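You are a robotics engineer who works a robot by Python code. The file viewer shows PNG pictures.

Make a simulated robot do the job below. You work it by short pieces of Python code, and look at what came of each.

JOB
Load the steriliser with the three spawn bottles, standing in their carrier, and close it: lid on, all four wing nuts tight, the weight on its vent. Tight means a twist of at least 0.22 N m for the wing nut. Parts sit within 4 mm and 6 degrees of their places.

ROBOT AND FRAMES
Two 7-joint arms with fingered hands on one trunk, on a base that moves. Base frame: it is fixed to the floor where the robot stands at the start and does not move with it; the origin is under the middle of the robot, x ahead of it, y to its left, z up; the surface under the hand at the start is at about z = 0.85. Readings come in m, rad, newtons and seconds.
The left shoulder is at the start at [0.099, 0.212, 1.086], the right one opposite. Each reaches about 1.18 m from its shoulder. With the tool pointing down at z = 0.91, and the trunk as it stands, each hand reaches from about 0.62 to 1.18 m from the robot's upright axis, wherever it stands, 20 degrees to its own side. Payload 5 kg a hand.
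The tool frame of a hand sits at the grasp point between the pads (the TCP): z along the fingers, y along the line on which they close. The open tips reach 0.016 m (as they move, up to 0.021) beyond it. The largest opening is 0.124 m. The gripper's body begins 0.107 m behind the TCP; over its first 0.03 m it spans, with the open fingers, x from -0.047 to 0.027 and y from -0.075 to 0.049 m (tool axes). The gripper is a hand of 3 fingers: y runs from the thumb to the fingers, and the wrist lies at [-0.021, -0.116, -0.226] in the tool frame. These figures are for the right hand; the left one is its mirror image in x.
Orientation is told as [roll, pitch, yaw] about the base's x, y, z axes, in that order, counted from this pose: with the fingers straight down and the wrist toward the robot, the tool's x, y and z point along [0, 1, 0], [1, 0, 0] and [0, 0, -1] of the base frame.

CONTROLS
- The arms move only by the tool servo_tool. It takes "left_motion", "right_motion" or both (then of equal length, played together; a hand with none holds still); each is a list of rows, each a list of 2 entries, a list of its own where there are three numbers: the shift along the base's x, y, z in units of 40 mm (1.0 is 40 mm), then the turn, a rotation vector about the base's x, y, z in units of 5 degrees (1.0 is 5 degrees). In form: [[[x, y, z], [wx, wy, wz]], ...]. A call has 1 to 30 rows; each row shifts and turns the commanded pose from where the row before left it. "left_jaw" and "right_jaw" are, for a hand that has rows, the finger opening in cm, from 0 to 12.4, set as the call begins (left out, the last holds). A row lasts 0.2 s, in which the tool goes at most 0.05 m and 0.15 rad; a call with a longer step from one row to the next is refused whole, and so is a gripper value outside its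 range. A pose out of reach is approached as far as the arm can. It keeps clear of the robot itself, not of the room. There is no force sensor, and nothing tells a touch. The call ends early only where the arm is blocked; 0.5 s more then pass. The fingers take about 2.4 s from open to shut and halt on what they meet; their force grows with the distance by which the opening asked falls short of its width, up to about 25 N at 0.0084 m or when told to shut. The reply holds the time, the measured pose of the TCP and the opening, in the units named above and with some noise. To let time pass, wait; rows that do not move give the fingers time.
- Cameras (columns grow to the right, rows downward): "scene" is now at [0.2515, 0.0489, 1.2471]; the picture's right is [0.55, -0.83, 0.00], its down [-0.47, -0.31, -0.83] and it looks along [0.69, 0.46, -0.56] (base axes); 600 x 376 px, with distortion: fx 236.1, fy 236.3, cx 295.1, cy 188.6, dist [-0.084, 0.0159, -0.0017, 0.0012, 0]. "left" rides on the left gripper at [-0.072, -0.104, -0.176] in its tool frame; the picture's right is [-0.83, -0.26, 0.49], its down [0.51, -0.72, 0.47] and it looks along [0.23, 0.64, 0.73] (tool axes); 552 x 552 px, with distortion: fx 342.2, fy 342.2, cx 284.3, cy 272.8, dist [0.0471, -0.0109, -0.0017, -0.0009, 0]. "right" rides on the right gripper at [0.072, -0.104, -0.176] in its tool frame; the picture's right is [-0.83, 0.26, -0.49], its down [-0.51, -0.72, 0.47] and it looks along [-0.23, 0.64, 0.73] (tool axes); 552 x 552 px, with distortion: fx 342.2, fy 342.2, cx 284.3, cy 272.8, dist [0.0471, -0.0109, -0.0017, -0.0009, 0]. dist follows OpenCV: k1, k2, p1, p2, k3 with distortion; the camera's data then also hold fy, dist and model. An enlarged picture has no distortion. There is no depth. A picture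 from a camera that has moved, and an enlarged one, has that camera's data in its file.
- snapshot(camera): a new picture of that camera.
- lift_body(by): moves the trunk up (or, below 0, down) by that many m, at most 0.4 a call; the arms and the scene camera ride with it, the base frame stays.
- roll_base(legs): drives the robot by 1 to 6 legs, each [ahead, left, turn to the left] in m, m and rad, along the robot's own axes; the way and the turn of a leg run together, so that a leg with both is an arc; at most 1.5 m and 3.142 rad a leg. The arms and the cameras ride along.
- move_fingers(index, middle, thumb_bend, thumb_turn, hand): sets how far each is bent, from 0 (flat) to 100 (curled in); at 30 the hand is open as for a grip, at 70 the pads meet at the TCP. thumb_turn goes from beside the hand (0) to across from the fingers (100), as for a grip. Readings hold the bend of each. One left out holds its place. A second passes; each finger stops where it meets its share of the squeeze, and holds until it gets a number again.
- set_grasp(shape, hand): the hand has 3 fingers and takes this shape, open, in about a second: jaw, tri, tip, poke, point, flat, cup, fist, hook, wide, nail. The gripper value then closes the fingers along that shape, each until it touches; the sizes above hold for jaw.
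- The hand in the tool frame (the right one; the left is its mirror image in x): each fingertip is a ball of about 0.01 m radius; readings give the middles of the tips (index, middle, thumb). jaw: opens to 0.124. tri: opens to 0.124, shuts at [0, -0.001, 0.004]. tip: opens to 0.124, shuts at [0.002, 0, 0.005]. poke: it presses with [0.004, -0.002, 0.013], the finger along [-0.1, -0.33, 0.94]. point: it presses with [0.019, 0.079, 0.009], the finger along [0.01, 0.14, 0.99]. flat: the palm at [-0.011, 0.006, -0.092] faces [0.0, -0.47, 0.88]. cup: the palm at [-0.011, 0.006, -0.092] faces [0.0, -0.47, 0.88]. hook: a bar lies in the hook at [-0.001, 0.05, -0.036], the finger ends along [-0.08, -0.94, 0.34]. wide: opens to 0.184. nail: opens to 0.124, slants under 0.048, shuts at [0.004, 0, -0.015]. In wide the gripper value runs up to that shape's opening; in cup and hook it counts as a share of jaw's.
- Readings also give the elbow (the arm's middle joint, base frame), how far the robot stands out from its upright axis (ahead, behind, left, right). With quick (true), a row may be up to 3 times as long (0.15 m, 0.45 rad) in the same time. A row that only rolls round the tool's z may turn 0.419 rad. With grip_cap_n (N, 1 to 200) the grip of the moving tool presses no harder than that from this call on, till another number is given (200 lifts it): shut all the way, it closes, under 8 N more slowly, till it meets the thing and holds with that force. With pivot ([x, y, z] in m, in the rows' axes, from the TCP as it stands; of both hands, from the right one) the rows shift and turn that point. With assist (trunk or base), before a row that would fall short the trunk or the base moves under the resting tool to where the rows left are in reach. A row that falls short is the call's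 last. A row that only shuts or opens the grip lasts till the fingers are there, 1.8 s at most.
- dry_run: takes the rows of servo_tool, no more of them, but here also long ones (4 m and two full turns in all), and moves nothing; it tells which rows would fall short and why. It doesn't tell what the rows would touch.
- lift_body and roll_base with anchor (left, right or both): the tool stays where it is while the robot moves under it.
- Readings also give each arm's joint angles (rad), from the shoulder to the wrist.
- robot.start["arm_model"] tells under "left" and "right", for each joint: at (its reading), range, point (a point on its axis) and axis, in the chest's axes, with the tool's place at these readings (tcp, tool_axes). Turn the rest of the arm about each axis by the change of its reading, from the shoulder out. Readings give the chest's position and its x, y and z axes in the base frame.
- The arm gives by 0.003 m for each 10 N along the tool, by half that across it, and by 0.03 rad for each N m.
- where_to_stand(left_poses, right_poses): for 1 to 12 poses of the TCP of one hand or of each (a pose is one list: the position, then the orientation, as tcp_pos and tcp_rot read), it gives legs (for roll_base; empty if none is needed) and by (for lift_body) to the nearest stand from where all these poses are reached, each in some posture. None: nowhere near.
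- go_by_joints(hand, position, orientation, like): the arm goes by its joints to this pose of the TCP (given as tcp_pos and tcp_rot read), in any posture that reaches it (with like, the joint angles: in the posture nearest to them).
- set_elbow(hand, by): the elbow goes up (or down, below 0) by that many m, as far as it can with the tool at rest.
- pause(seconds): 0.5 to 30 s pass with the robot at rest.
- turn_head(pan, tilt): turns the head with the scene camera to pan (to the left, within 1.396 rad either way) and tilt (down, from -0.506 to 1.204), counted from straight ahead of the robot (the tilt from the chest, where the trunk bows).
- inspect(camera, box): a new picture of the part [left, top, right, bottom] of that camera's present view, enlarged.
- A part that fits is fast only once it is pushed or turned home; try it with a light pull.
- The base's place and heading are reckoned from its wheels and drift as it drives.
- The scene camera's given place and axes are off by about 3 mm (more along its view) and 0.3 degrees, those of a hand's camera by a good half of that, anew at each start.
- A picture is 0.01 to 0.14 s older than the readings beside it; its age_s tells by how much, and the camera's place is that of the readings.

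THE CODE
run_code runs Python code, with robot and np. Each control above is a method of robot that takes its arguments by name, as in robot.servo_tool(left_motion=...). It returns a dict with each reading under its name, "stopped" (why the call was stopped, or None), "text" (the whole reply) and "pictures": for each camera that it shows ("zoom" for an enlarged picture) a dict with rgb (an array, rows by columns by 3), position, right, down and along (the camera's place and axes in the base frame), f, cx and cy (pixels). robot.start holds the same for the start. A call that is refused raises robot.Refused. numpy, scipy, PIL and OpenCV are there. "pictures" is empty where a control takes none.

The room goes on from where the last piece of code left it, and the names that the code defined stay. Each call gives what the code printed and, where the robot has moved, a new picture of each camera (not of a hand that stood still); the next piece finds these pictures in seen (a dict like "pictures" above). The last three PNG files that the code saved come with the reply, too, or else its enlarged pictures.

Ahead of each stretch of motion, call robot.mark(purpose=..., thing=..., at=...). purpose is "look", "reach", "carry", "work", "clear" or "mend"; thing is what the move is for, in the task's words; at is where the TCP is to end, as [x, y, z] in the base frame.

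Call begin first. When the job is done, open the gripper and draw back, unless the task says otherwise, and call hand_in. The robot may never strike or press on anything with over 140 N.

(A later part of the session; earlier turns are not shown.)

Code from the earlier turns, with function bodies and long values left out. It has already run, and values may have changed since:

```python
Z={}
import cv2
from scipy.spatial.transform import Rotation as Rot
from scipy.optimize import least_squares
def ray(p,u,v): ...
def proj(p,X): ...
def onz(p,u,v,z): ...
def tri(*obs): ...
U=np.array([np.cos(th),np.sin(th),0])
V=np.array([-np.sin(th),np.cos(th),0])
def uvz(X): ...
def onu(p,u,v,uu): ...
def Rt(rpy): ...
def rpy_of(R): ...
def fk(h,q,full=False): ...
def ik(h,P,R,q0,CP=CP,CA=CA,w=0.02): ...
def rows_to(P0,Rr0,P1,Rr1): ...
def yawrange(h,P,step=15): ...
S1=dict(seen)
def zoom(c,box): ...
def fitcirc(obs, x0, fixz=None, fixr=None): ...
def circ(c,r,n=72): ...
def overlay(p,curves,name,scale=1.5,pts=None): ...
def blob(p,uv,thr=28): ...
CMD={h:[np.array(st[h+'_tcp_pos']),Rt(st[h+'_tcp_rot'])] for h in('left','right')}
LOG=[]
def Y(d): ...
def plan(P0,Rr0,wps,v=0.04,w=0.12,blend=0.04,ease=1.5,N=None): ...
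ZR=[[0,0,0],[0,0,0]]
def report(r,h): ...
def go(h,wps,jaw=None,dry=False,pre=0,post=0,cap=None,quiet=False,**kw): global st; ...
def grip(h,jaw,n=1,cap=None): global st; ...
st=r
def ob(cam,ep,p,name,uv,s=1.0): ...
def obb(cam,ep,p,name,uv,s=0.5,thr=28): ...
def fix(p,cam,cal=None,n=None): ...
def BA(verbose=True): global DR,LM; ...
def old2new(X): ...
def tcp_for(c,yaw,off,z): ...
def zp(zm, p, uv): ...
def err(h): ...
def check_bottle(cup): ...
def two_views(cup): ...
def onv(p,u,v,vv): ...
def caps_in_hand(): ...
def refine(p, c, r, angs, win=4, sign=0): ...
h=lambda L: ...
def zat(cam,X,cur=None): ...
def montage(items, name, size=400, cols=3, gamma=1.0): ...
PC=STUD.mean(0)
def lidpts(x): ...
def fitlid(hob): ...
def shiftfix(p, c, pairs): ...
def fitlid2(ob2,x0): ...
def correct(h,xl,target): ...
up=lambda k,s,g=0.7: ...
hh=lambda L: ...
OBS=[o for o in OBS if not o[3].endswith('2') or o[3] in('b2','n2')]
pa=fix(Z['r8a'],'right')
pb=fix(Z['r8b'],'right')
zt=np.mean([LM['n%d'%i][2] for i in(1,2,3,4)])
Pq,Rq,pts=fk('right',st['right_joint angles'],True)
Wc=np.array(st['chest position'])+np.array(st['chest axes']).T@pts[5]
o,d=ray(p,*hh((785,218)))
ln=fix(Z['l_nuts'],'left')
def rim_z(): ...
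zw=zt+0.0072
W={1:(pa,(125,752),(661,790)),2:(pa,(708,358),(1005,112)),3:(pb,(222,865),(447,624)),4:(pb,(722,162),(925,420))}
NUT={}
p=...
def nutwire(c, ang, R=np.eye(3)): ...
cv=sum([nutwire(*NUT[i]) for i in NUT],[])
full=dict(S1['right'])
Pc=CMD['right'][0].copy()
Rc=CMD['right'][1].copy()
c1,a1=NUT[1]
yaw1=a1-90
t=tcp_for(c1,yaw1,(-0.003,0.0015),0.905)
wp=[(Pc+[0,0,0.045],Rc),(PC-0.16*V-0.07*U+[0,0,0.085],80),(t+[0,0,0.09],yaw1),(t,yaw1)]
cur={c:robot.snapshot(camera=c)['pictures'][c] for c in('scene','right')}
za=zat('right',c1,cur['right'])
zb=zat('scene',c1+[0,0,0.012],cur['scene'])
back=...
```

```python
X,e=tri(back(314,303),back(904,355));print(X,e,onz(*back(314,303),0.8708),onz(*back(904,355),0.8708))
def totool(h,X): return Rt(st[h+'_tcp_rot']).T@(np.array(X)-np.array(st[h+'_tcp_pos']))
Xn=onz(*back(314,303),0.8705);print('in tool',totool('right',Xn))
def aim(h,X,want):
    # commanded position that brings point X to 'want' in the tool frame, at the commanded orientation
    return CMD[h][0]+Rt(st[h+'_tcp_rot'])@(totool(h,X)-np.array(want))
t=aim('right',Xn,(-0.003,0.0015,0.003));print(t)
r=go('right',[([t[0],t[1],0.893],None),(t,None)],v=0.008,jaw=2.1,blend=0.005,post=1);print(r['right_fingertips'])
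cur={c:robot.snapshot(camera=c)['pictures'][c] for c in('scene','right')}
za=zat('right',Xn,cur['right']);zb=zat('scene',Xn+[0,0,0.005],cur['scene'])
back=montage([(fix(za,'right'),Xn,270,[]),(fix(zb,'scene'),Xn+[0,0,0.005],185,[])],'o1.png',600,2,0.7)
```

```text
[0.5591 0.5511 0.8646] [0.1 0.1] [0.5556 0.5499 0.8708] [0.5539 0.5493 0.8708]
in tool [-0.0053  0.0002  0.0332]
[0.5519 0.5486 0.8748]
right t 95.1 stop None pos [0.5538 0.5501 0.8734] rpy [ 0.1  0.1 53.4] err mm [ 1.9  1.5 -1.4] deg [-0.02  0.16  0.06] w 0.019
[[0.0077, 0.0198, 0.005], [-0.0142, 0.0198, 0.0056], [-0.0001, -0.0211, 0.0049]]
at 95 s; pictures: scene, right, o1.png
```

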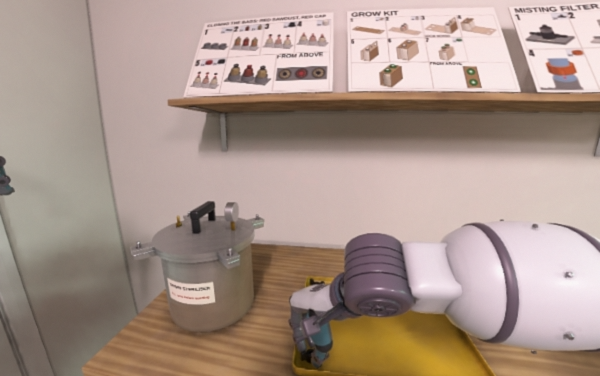

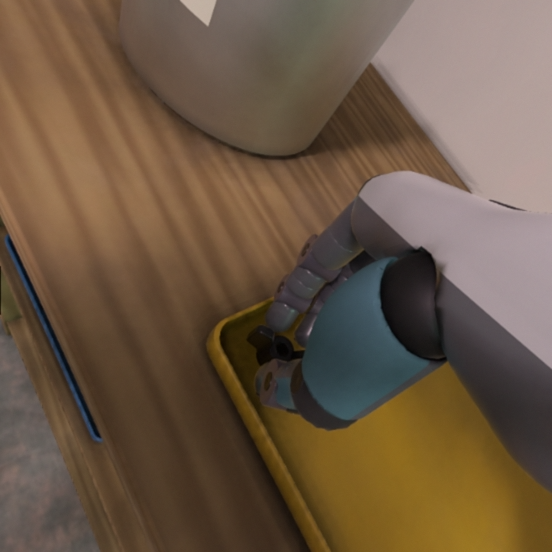

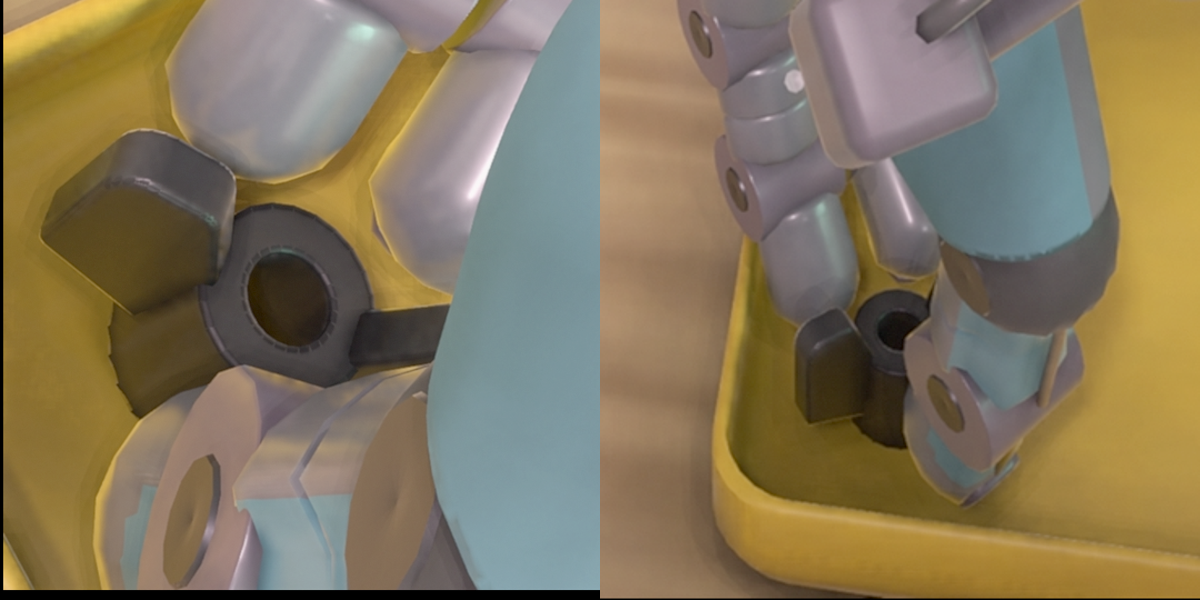

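```python
print('before',totool('right',onz(*back(290,298),0.8705)))
grip('right',0,cap=12)
cur={c:robot.snapshot(camera=c)['pictures'][c] for c in('scene','right')}
za=zat('right',Xn,cur['right']);zb=zat('scene',Xn+[0,0,0.005],cur['scene'])
back=montage([(fix(za,'right'),Xn,270,[]),(fix(zb,'scene'),Xn+[0,0,0.005],185,[])],'o1.png',600,2,0.7)
```

```text
before [-0.0007  0.0008  0.0029]
right t 96.4 stop None pos [0.5539 0.5501 0.8738] rpy [ 0.1  0.1 53.4] err mm [ 2.   1.5 -1. ] deg [-0.02  0.16  0.06] w 0.0076
   tips [[0.0087, 0.0132, 0.0049], [-0.0158, 0.0117, 0.0049], [0.0001, -0.0165, 0.0028]] bend [67.0, 69.0, 66.0, 100.0]
at 96 s; pictures: scene, right, o1.png
```

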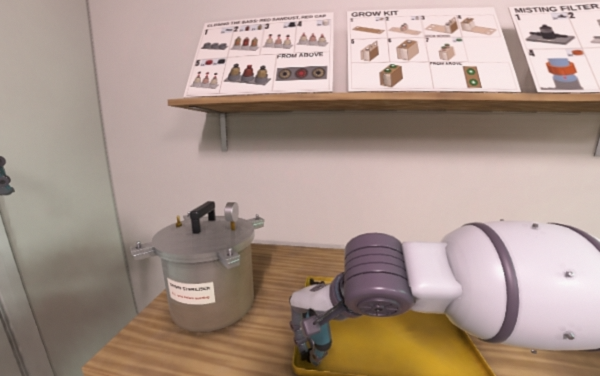

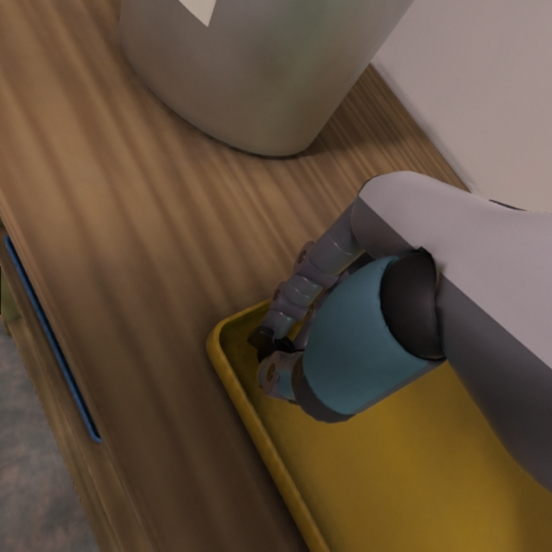

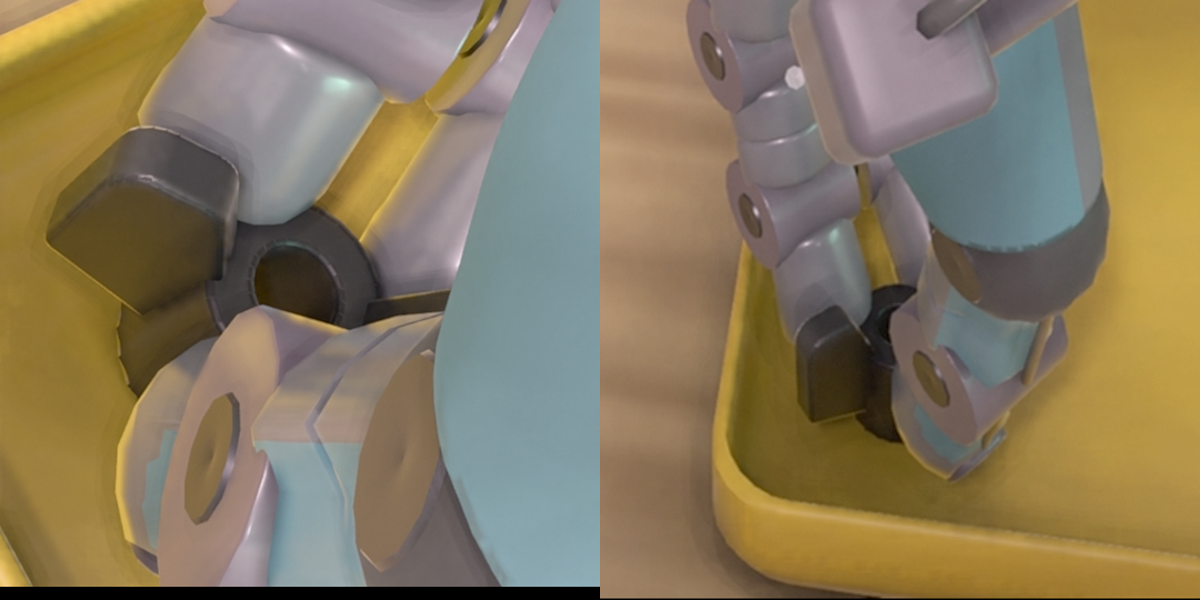

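```python
REF1=za
STUD=np.array([LM[k] for k in('sNL','sFL','sFR','sNR')]);STUD[:,2]=1.064
nin=totool('right',onz(*back(298,290),0.8708));print('nut in tool',nin)
p0=CMD['right'][0].copy()
t=tcp_for(STUD[3],115,nin,1.094)
wp=[(p0+[0,0,0.03],yaw1),(p0+0.04*V+[0,0,0.225],95),(t+[0,0,0.012]-0.01*V,115),(t,115)]
rows,_,_=plan(*CMD['right'],wp+[(t-[0,0,0.02],115),(t-[0,0,0.02],25),(t-[0,0,0.02],-65),(t-[0,0,0.02],-110)],v=0.09,w=0.3,ease=0.5)
print(len(rows),robot.dry_run(right_motion=rows)['text'])
robot.mark(purpose='carry',thing='wing nut 1 onto its stud',at=[t[0],t[1],1.078])
r=go('right',wp,v=0.035,ease=2.5,blend=0.04);print(r['right_fingertips'],r['right_joint angles'])
def look(h,X,extra=(),name='o1.png',cv=[],half=(270,185),gamma=0.7):
    cams=[h,'scene']+list(extra);cur={c:robot.snapshot(camera=c)['pictures'][c] for c in cams}
    zs=[fix(zat(c,X,cur[c]),c) for c in cams]
    return zs,montage([(z,X,half[1] if c=='scene' else half[0],cv) for z,c in zip(zs,cams)],name,600,2,gamma)
zs,back=look('right',STUD[3]+[0,0,0.012])
```

```text
nut in tool [-0.001   0.0016  0.003 ]
19 right hand would fall short: row 19 (row 19: joint 1, 6, 7 at its end (1 is at the shoulder); short by 0.001 m and 0.209 rad; another posture of the arm reaches the last pose; with assist the robot looks for a place from which the rows are in reach)
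right fingertips at the last pose, as now bent (base frame): [[0.543, 0.696, 1.069], [0.52, 0.706, 1.07], [0.545, 0.727, 1.071]]
right t 99.7 stop None pos [0.5404 0.7117 1.0955] rpy [ -0.2   0.  114.8] err mm [2.5 1.6 1.5] deg [ 0.1  -0.21 -0.18] w 0.0075
[[0.0087, 0.0132, 0.0049], [-0.0158, 0.0117, 0.0049], [0.0001, -0.0165, 0.0028]] [2.4, 0.284, -1.319, 1.548, 2.005, -1.278, -0.401]
at 100 s; pictures: scene, right, o1.png
```

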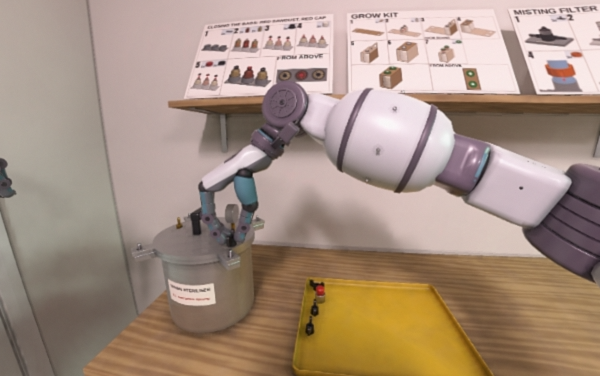

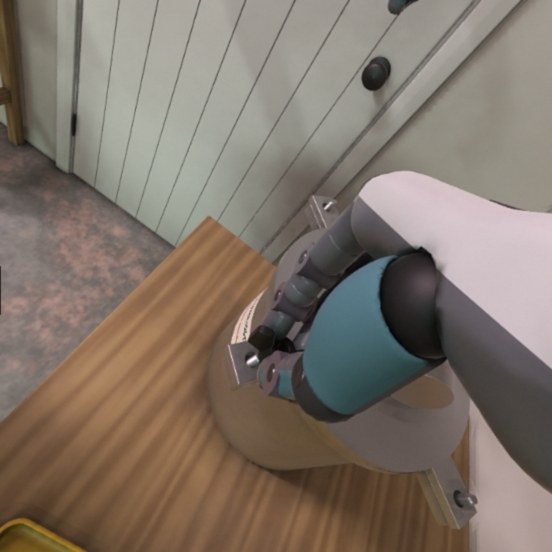

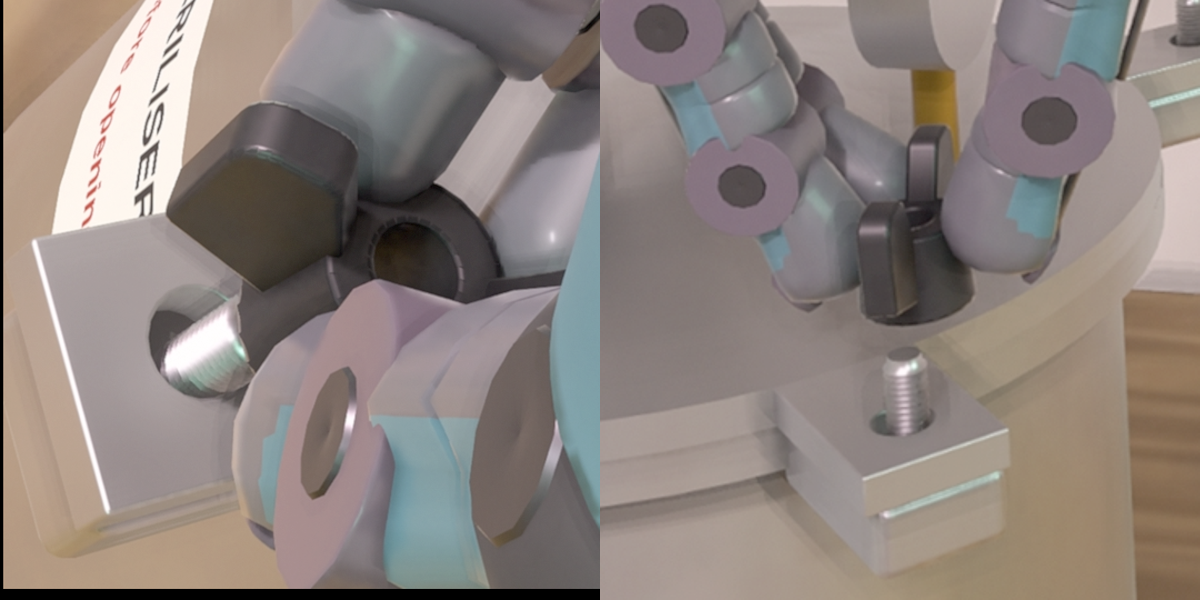

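```python
def axis_tip(tipobs,lineobs):
    # point on the tip's ray whose vertical passes through the pixel(s) seen by the other camera
    o,d=ray(*tipobs);out=[]
    for lo in lineobs:
        o2,d2=ray(*lo);n=np.cross(d2,[0,0,1]);out.append(o+d*((o2-o)@n)/(d@n))
    return np.mean(out,0),np.array(out)
tip,al=axis_tip(back(903,353),[back(193,363),back(240,337)]);print(tip,al)
print('hole',tri(back(903,421),back(200,341)))
nt=tri(back(419,265),back(916,217));print('hub top',nt,totool('right',nt[0]))
def studwire(t): return [circ(t,0.003,24),circ(t-[0,0,0.0015],0.004,24),circ(t-[0,0,0.0125],0.004,24)]
def nutwire(c,ang,R=np.eye(3)):
    a=np.radians(ang);ex=np.array([np.cos(a),np.sin(a),0]);ey=np.array([-np.sin(a),np.cos(a),0]);ez=np.array([0,0,1.]);out=[circ([0,0,0],0.0087,36),circ([0,0,0],0.004,24),circ([0,0,-0.015],0.0103,36)]
    prof=[(0.008,0),(0.012,0.0075),(0.019,0.0075),(0.021,0.005),(0.0228,-0.005),(0.010,-0.011)]
    for s in(1,-1):
        for t in(1,-1): out.append(np.array([s*r*ex+t*0.0026*ey+z*ez for r,z in prof]))
    return [o@R.T+c for o in out]
_=montage([(z,STUD[3]+[0,0,0.012],hf,nutwire(nt[0],25)+studwire(tip)) for z,hf in zip(zs,(270,185))],'o1.png',600,2,0.7)
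```

```text
[0.5377 0.7119 1.0658] [[0.5375 0.7117 1.0659]
 [0.538  0.7121 1.0656]]
hole (array([0.5369, 0.7136, 1.0526]), array([1.1, 1.1]))
hub top (array([0.5423, 0.7125, 1.0912]), array([1.5, 1.5])) [-0.002  -0.      0.0043]
at 100 s; pictures: o1.png
```

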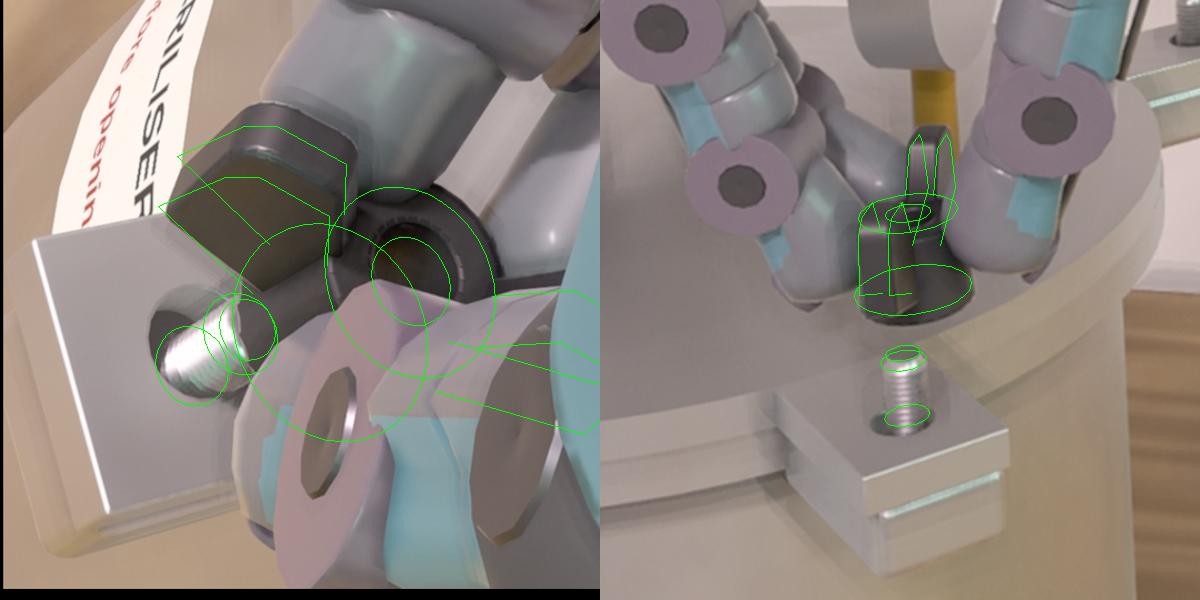

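```python
def reg(q,X,uv):
    M=np.array([q['right'],q['down'],q['along']]).T;k=dict(q)
    o,d=ray(q,*uv);X=np.array(X);k['position']=o+((X-o)-d*((X-o)@d));return k
def d2c(p,C,uv):
    q=proj(p,C);a=q[:-1];b=q[1:];t=np.clip(((uv-a)*(b-a)).sum(1)/((b-a)**2).sum(1),0,1);n=a+t[:,None]*(b-a);i=np.argmin(np.linalg.norm(n-uv,axis=1));e=b[i]-a[i];e/=np.linalg.norm(e);w=uv-n[i]
    return e[0]*w[1]-e[1]*w[0]
def fitnut(pts,c0,tilt_sd=3.):
    # pts: (pic, kind, uv); kind: 'c' hub top centre, 'top','bore','bot' circles
    def f(x):
        R=Rot.from_rotvec([x[3],x[4],0]).as_matrix();W=[w@R.T+x[:3] for w in (circ([0,0,0],0.0087),circ([0,0,0],0.004),circ([0,0,-0.015],0.0103))];out=[]
        for p,k,uv in pts:
            s=np.linalg.norm(x[:3]-p['position'])/p['f']*1000/0.2
            if k=='c': out+=list((proj(p,x[:3])-uv)*s)
            else: out.append(d2c(p,W[['top','bore','bot'].index(k)],np.array(uv))*s)
        return np.r_[out,np.degrees(x[3:])/tilt_sd]
    s=least_squares(f,np.r_[c0,0,0],x_scale=[1e-3]*3+[0.02]*2);R=Rot.from_rotvec([s.x[3],s.x[4],0]).as_matrix()
    print('nut top',s.x[:3],'tilt',np.degrees(s.x[3:]).round(1),'res',s.fun.round(1));return s.x[:3],R,s.x[:3]+R@[0,0,-0.015]
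px=lambda x,y:np.array(back(x,y)[1:])
Hh=np.array([0.5372,0.7128,1.0515])
qa=reg(zs[0],Hh,px(200,341));qb=reg(zs[1],Hh,px(903,421))
tip,al=axis_tip((qb,*px(903,353)),[(qa,*px(193,363)),(qa,*px(240,337))]);print(tip,al)
top,Rn,bot=fitnut([(qa,'c',px(419,265)),(qa,'top',px(500,272)),(qa,'top',px(440,187)),(qa,'top',px(329,270)),(qa,'bot',px(241,300)),(qa,'bot',px(241,335)),(qa,'bot',px(253,370)),
 (qb,'bot',px(861,309)),(qb,'bot',px(900,325)),(qb,'bot',px(945,317)),(qb,'bot',px(974,293)),(qb,'bore',px(935,213)),(qb,'bore',px(918,223)),(qb,'bore',px(918,205)),(qb,'top',px(920,238))],nt[0])
print('bottom - tip mm',(bot-tip)*1000)
_=montage([(z,STUD[3]+[0,0,0.012],hf,nutwire(top,25,Rn)+studwire(tip)) for z,hf in zip((qa,qb),(270,185))],'o1.png',600,2,0.7)
```

```text
[0.539  0.7133 1.0642] [[0.5387 0.713  1.0643]
 [0.5392 0.7135 1.064 ]]
nut top [0.5424 0.7123 1.0894] tilt [-0.2 -2.2] res [-2.   1.   0.9 -0.   0.1 -0.5  0.9  1.5  1.6  4.   3.5 -0.2  1.6 -3.4  3.5  0.  -0.1 -0.7]
bottom - tip mm [ 4.0317 -1.0759 10.2818]
at 100 s; pictures: o1.png
```

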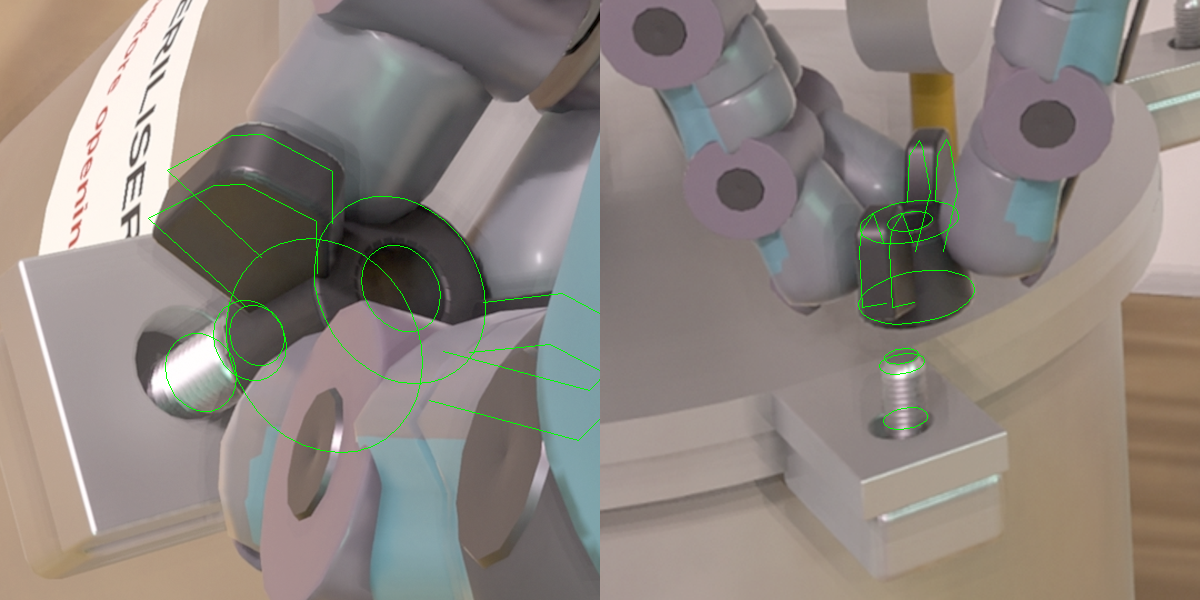

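```python
HN=0.016
def nutwire(c,ang,R=np.eye(3)):
    a=np.radians(ang);ex=np.array([np.cos(a),np.sin(a),0]);ey=np.array([-np.sin(a),np.cos(a),0]);ez=np.array([0,0,1.]);out=[circ([0,0,0],0.0087,36),circ([0,0,0],0.0042,24),circ([0,0,-HN],0.0103,36)]
    prof=[(0.008,0),(0.0115,0.008),(0.0185,0.008),(0.0205,0.0055),(0.0225,-0.006),(0.010,-0.012)]
    for s in(1,-1):
        for t in(1,-1): out.append(np.array([s*r*ex+t*0.0026*ey+z*ez for r,z in prof]))
    return [o@R.T+c for o in out]
def fitnut(pts,c0,tilt_sd=2.):
    def f(x):
        R=Rot.from_rotvec([x[3],x[4],0]).as_matrix();W=[w@R.T+x[:3] for w in (circ([0,0,0],0.0087),circ([0,0,0],0.0042),circ([0,0,-HN],0.0103))];out=[]
        for p,k,uv in pts:
            s=np.linalg.norm(x[:3]-p['position'])/p['f']*1000/0.2
            if k=='c': out+=list((proj(p,x[:3])-uv)*s)
            else: out.append(d2c(p,W[['top','bore','bot'].index(k)],np.array(uv))*s)
        return np.r_[out,np.degrees(x[3:])/tilt_sd]
    s=least_squares(f,np.r_[c0,0,0],x_scale=[1e-3]*3+[0.02]*2);R=Rot.from_rotvec([s.x[3],s.x[4],0]).as_matrix()
    print('nut top',s.x[:3],'tilt',np.degrees(s.x[3:]).round(1),'res',s.fun.round(1));return s.x[:3],R,s.x[:3]+R@[0,0,-HN]
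def nudge(h,d,**kw):
    kw.setdefault('v',0.004);kw.setdefault('ease',1);kw.setdefault('post',1)
    return go(h,[(CMD[h][0]+np.array(d),None)],**kw)
nudge('right',[-0.0038,0.001,-0.006])
zs,back=look('right',STUD[3]+[0,0,0.008])
```

```text
right t 100.6 stop None pos [0.5351 0.7117 1.0898] rpy [ -0.2   0.  114.8] err mm [1.  0.6 1.8] deg [ 0.1  -0.21 -0.18] w 0.0075
at 101 s; pictures: scene, right, o1.png
```

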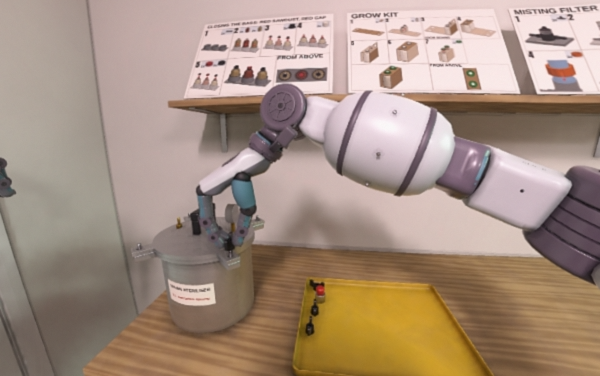

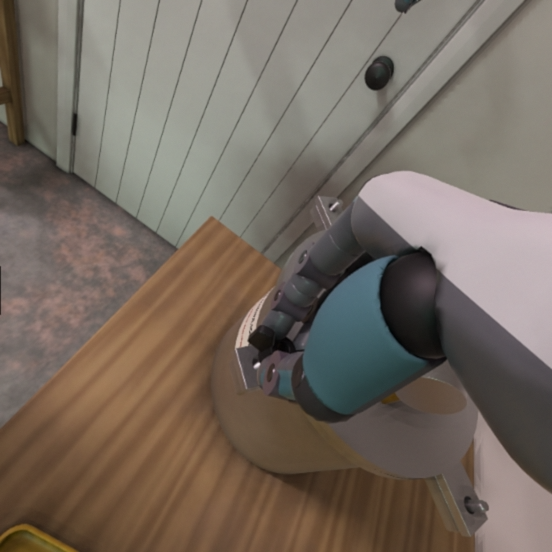

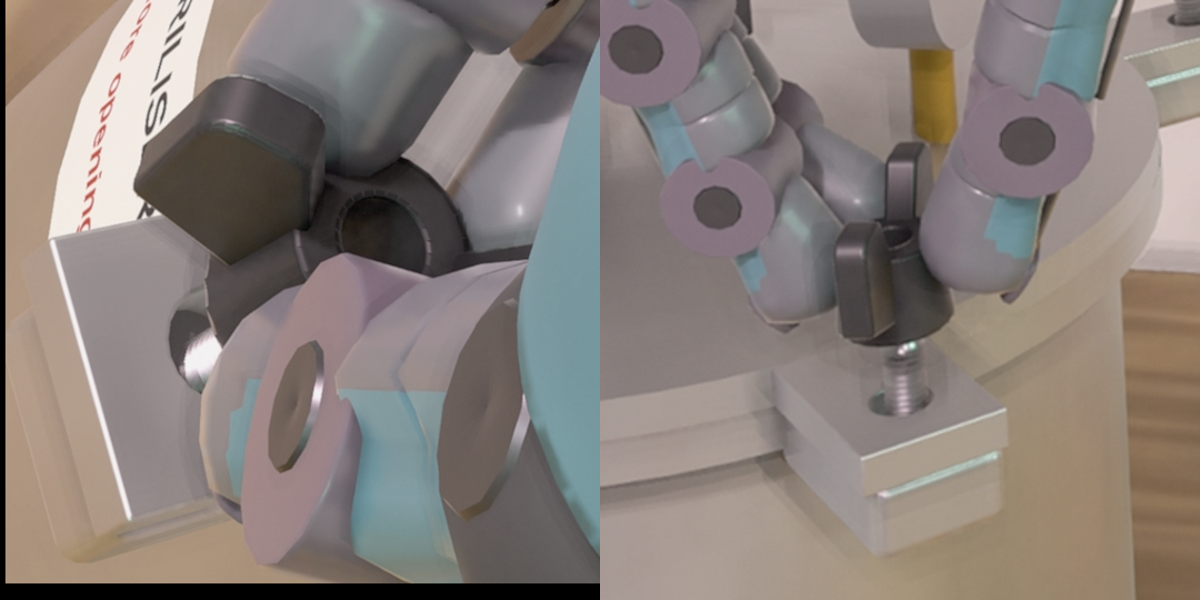

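```python
qa=reg(zs[0],Hh,px(219,348));qb=reg(zs[1],Hh,px(900,400))
D=np.array([-33,-27]);E=np.array([-22.5,21])
top,Rn,bot=fitnut([(qa,'c',px(386,238))]+[(qa,k,px(*(np.array(u)+D))) for k,u in [('top',(500,272)),('top',(440,187)),('top',(329,270)),('bot',(241,300)),('bot',(241,335))]]+
 [(qb,k,px(*(np.array(u)+E))) for k,u in [('bot',(861,309)),('bot',(900,325)),('bot',(945,317)),('bot',(974,293)),('bore',(935,213)),('bore',(918,223)),('bore',(918,205)),('top',(920,238))]],top)
tip=np.array([0.5388,0.7130,1.0643])
print('bottom - tip mm',(bot-tip)*1000)
_=montage([(z,STUD[3]+[0,0,0.008],hf,nutwire(top,25,Rn)+studwire(tip)) for z,hf in zip((qa,qb),(270,185))],'o1.png',600,2,0.7)
```

```text
nut top [0.5372 0.7135 1.0837] tilt [ 0.4 -3.6] res [-1.6  2.7  0.4  1.5 -0.1  0.2  0.2 -1.   0.5  1.3  0.2  2.5 -1.3 -0.5  1.5  0.2 -1.8]
bottom - tip mm [-0.5552  0.5634  3.4482]
at 101 s; pictures: o1.png
```

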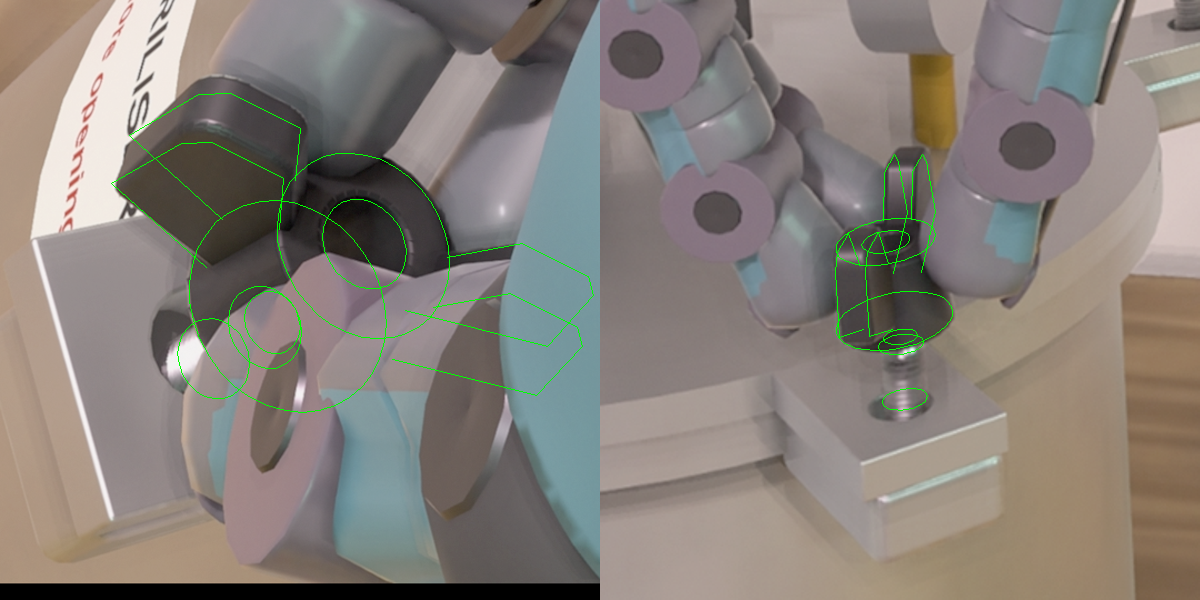

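```python
nudge('right',[0.001,-0.0006,-0.007],v=0.003)
zs,back=look('right',STUD[3]+[0,0,0.004])
```

```text
right t 101.7 stop None pos [0.5377 0.7122 1.0818] rpy [ -0.2   0.  114.8] err mm [2.6 1.7 0.8] deg [ 0.1  -0.21 -0.18] w 0.0075
at 102 s; pictures: scene, right, o1.png
```

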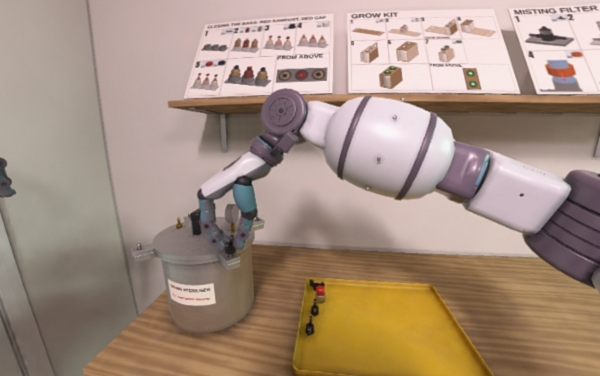

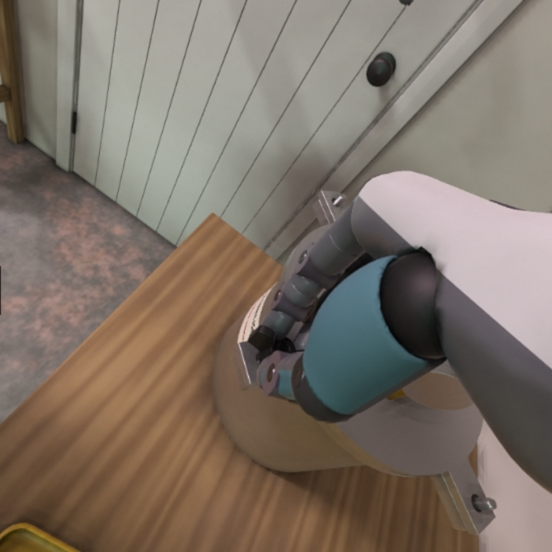

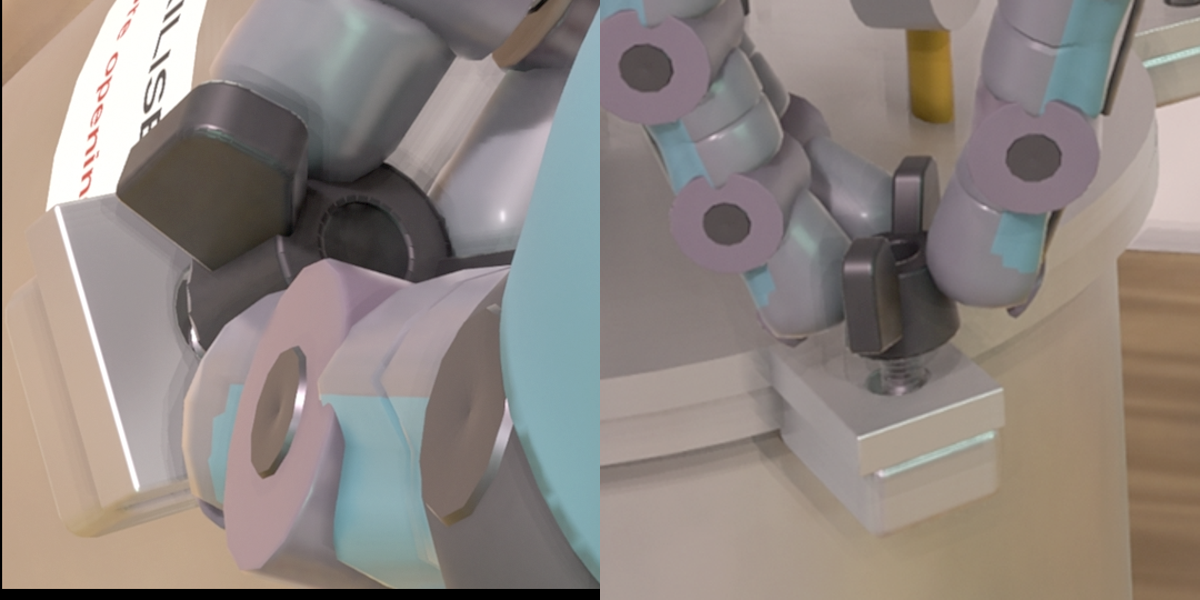

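```python
def inhand(h,box=(240,310,320,390)): 
    b=box if h=='right' else (568-box[2],box[1],568-box[0],box[3])
    return zoom(h,b)
def shift(a,b,roi):
    A=cv2.cvtColor(a['rgb'],cv2.COLOR_RGB2GRAY).astype('float32');Bq=cv2.cvtColor(b['rgb'],cv2.COLOR_RGB2GRAY).astype('float32')
    x0,y0,x1,y1=roi;m=cv2.matchTemplate(Bq,A[y0:y1,x0:x1],cv2.TM_CCOEFF_NORMED);_,s,_,l=cv2.minMaxLoc(m);return l[0]-x0,l[1]-y0,round(s,2)
nudge('right',[-0.0003,0,-0.0035],v=0.003)
zs,back=look('right',STUD[3]+[0,0,0.004])
```

```text
right t 102.6 stop None pos [0.536  0.7112 1.0779] rpy [ -0.2   0.  114.7] err mm [1.2 0.7 0.4] deg [ 0.1  -0.21 -0.29] w 0.0076
at 103 s; pictures: scene, right, o1.png
```

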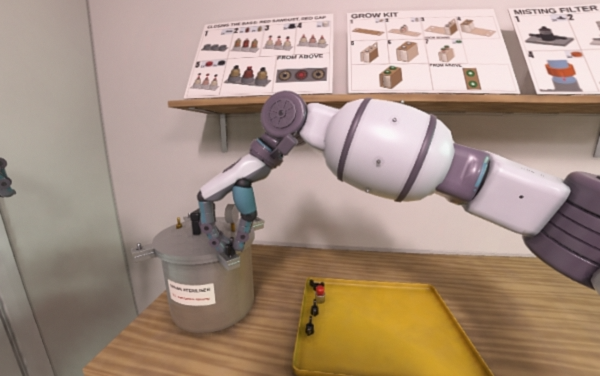

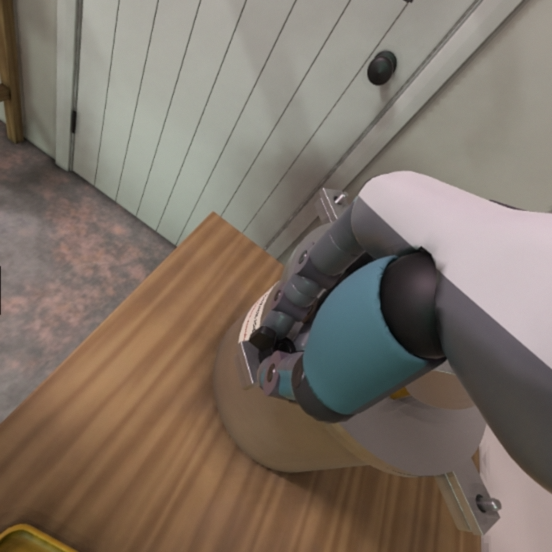

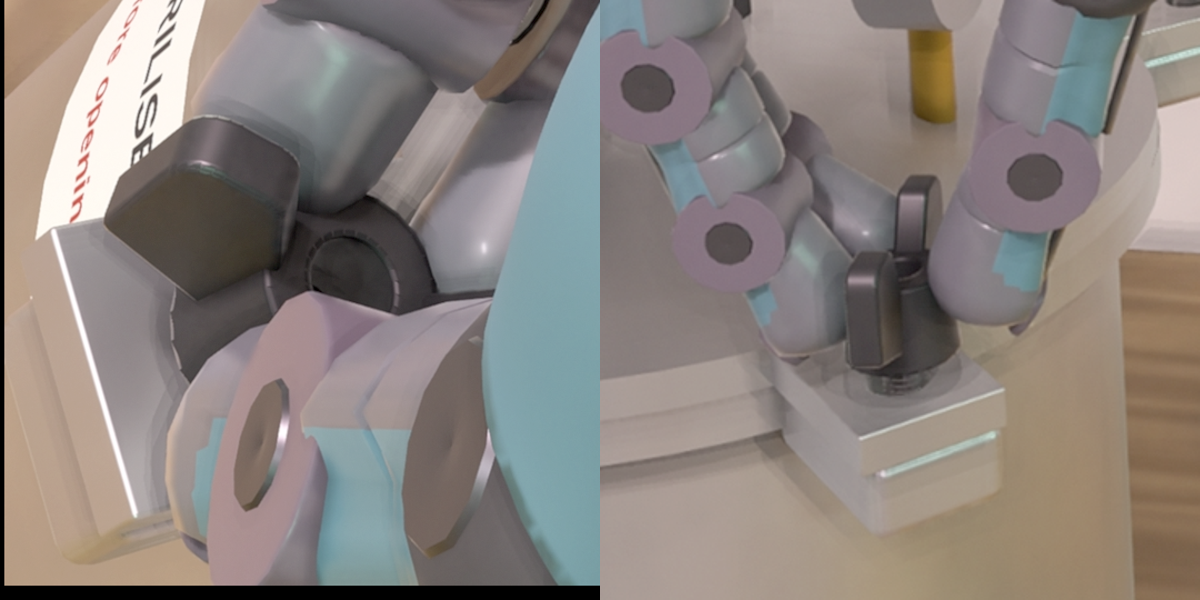

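```python
def yaw_of(R): return np.degrees(rpy_of(R)[2])
def twist(h,ang,off=(0,0),dz=0,d=(0,0),step=8.0,jaw=None,cap=None,ease=1.5,post=0,quiet=False):
    # turn about the vertical through the tool point 'off'
    global st
    P0,R0_=CMD[h];A=P0+R0_@np.array([off[0],off[1],0]);N=int(np.ceil(abs(ang)/step+ease-1e-6))
    k=np.arange(N)+0.5;sp=np.minimum(1,np.minimum(k,N-k)/max(ease,1e-3));s=np.r_[0,np.cumsum(sp)]/sp.sum()
    Ps=[A+Rot.from_rotvec([0,0,np.radians(ang*t)]).apply(P0-A)+t*np.array([d[0],d[1],dz]) for t in s]
    rows=[[[float(x) for x in (Ps[i+1]-Ps[i])/0.04],[0,0,float(ang*(s[i+1]-s[i])/5)]] for i in range(N)]+[ZR]*post
    for i in range(0,len(rows),30):
        a={h+'_motion':rows[i:i+30]}
        if jaw is not None:a[h+'_jaw']=jaw
        if cap is not None:a['grip_cap_n']=cap
        r=robot.servo_tool(**a);st=r;LOG.append(r)
        if r['stopped']:
            print(r['text']);CMD[h]=[np.array(r[h+'_tcp_pos']),Rt(r[h+'_tcp_rot'])];raise RuntimeError('stopped')
    CMD[h]=[Ps[-1],Rot.from_rotvec([0,0,np.radians(ang)]).as_matrix()@R0_]
    if not quiet: report(r,h);print('   tips',r[h+'_fingertips'])
    return r
robot.mark(purpose='work',thing='wing nut 1',at=list(CMD['right'][0]))
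AX1=np.array(st['right_tcp_pos'])+Rt(st['right_tcp_rot'])@[-0.001,0.001,0];print(AX1)
twist('right',-90,off=(-0.001,0.001),dz=-0.001)
zs,back=look('right',STUD[3]+[0,0,0.0])
```

```text
[0.5365 0.7125 1.0779]
right t 105.7 stop None pos [0.5352 0.7136 1.0779] rpy [ 0.2 -0.1 24.8] err mm [1.2 1.3 1.4] deg [ 0.2  -0.03 -0.19] w 0.006
   tips [[0.0087, 0.0132, 0.0049], [-0.0158, 0.0135, 0.0049], [-0.0002, -0.0154, 0.004]]
at 106 s; pictures: scene, right, o1.png
```

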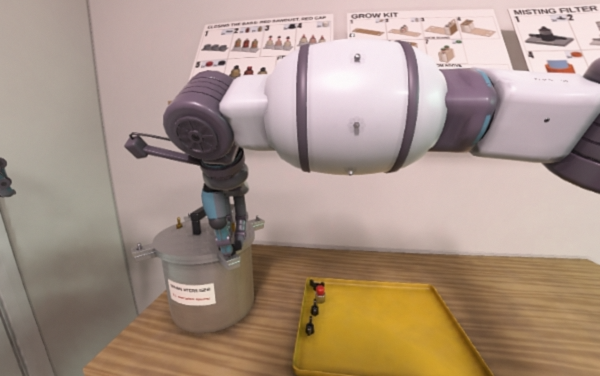

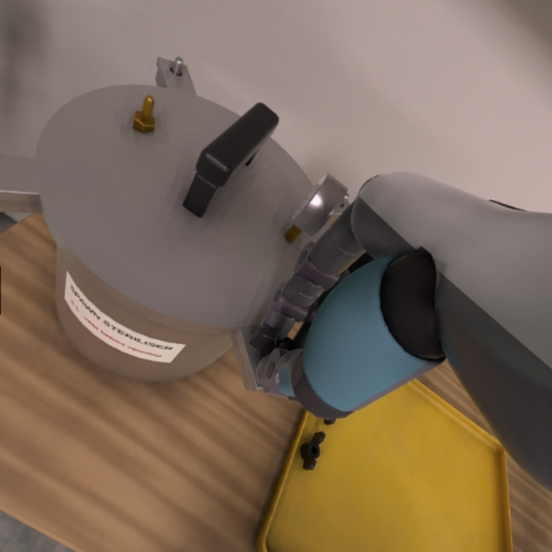

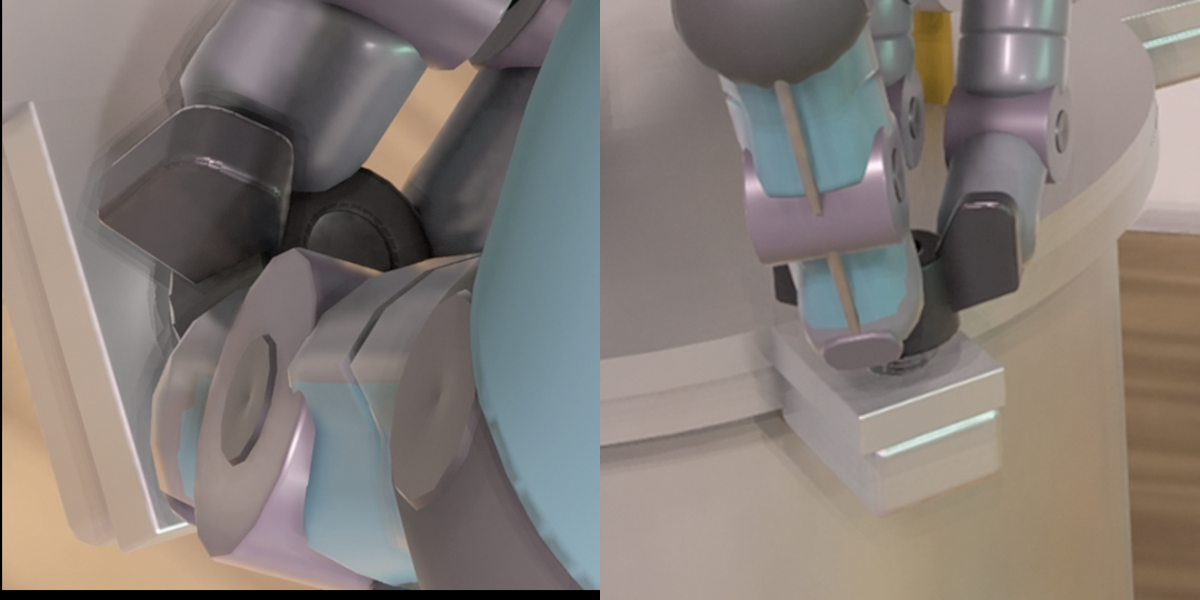

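```python
twist('right',-90,off=(-0.001,0.001),dz=-0.001)
zs,back=look('right',STUD[3]+[0,0,0.0])
```

```text
right t 108.8 stop None pos [0.5387 0.7145 1.0771] rpy [  0.1   0.  -65.1] err mm [2.9 1.4 1.6] deg [ 0.02 -0.05 -0.09] w 0.006
   tips [[0.0081, 0.0132, 0.0051], [-0.0158, 0.0115, 0.0048], [-0.0002, -0.0155, 0.004]]
at 109 s; pictures: scene, right, o1.png
```

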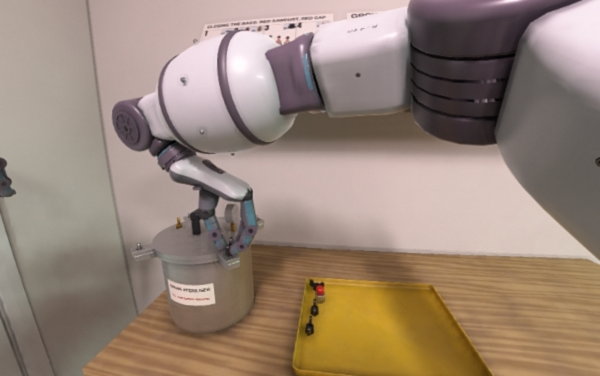

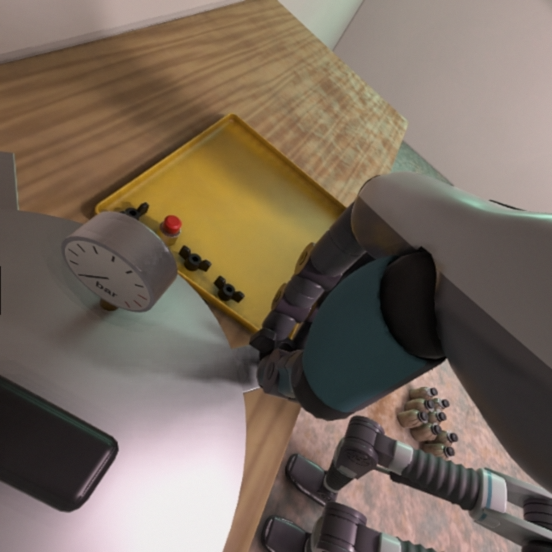

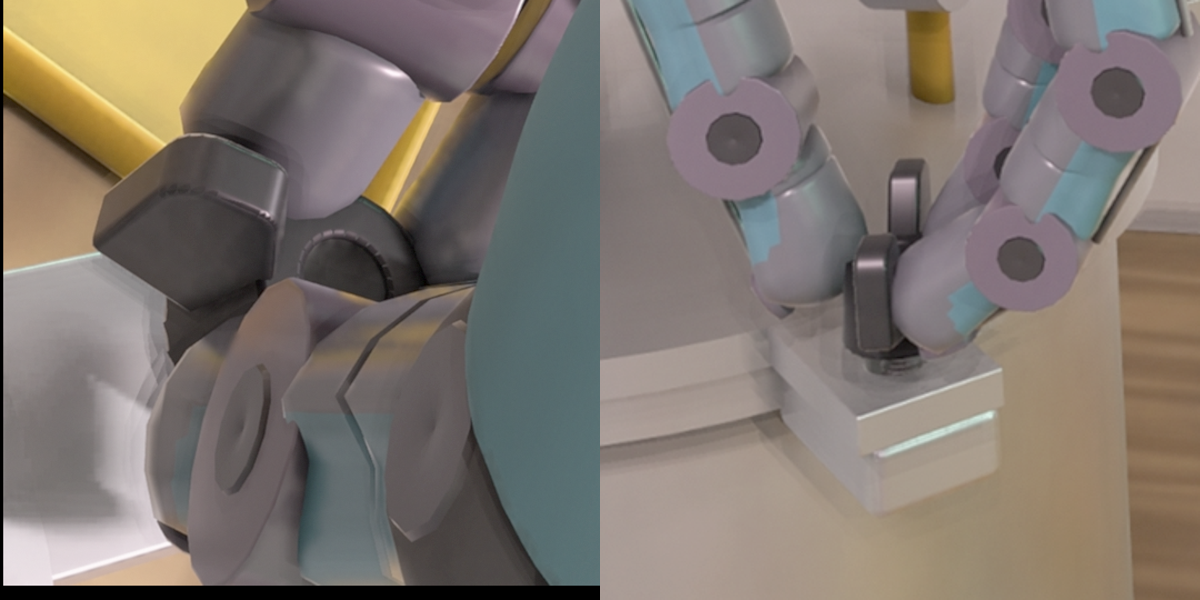

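```python
def roll(h,ang,step=17,ease=2):
    N=int(np.ceil(abs(ang)/step+ease-1e-6));k=np.arange(N)+0.5;sp=np.minimum(1,np.minimum(k,N-k)/ease);sp=sp/sp.sum()*ang/5
    return [[[0,0,0],[0,0,float(a)]] for a in sp]
def tr(d,n): return [[[float(x)/0.04/n for x in d],[0,0,0]]]*n
def play(h,rows,jaw=None,cap=None,quiet=True):
    global st
    a={h+'_motion':rows}
    if jaw is not None:a[h+'_jaw']=jaw
    if cap is not None:a['grip_cap_n']=cap
    r=robot.servo_tool(**a);st=r;LOG.append(r)
    if r['stopped']:
        print(r['text']);CMD[h]=[np.array(r[h+'_tcp_pos']),Rt(r[h+'_tcp_rot'])];raise RuntimeError('stopped')
    for d,w in rows: CMD[h]=[CMD[h][0]+np.array(d)*0.04,Rot.from_rotvec(np.radians(5)*np.array(w)).as_matrix()@CMD[h][1]]
    if not quiet: report(r,h)
    return r
def windback(h,ang,xy,z,up=0.004):
    P=CMD[h][0];d=np.array([xy[0]-P[0],xy[1]-P[1],z+up-P[2]])
    play(h,[ZR]+tr(d*[0,0,1],1),jaw=5.4)
    return play(h,roll(h,ang)+tr(d*[1,1,0]-[0,0,up],1),quiet=False)
print(CMD['right'][0],np.degrees(rpy_of(CMD['right'][1])))
windback('right',180,(0.5352,0.7108),1.0745)
zs,back=look('right',STUD[3]+[0,0,0.0])
```

```text
[0.5358 0.7131 1.0755] [  0.   0. -65.]
right t 114.4 stop None pos [0.536  0.7114 1.0739] rpy [  0.    0.2 114.9] err mm [ 0.8  0.6 -0.6] deg [-0.16 -0.07 -0.06] w 0.0507
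at 114 s; pictures: scene, right, o1.png
```

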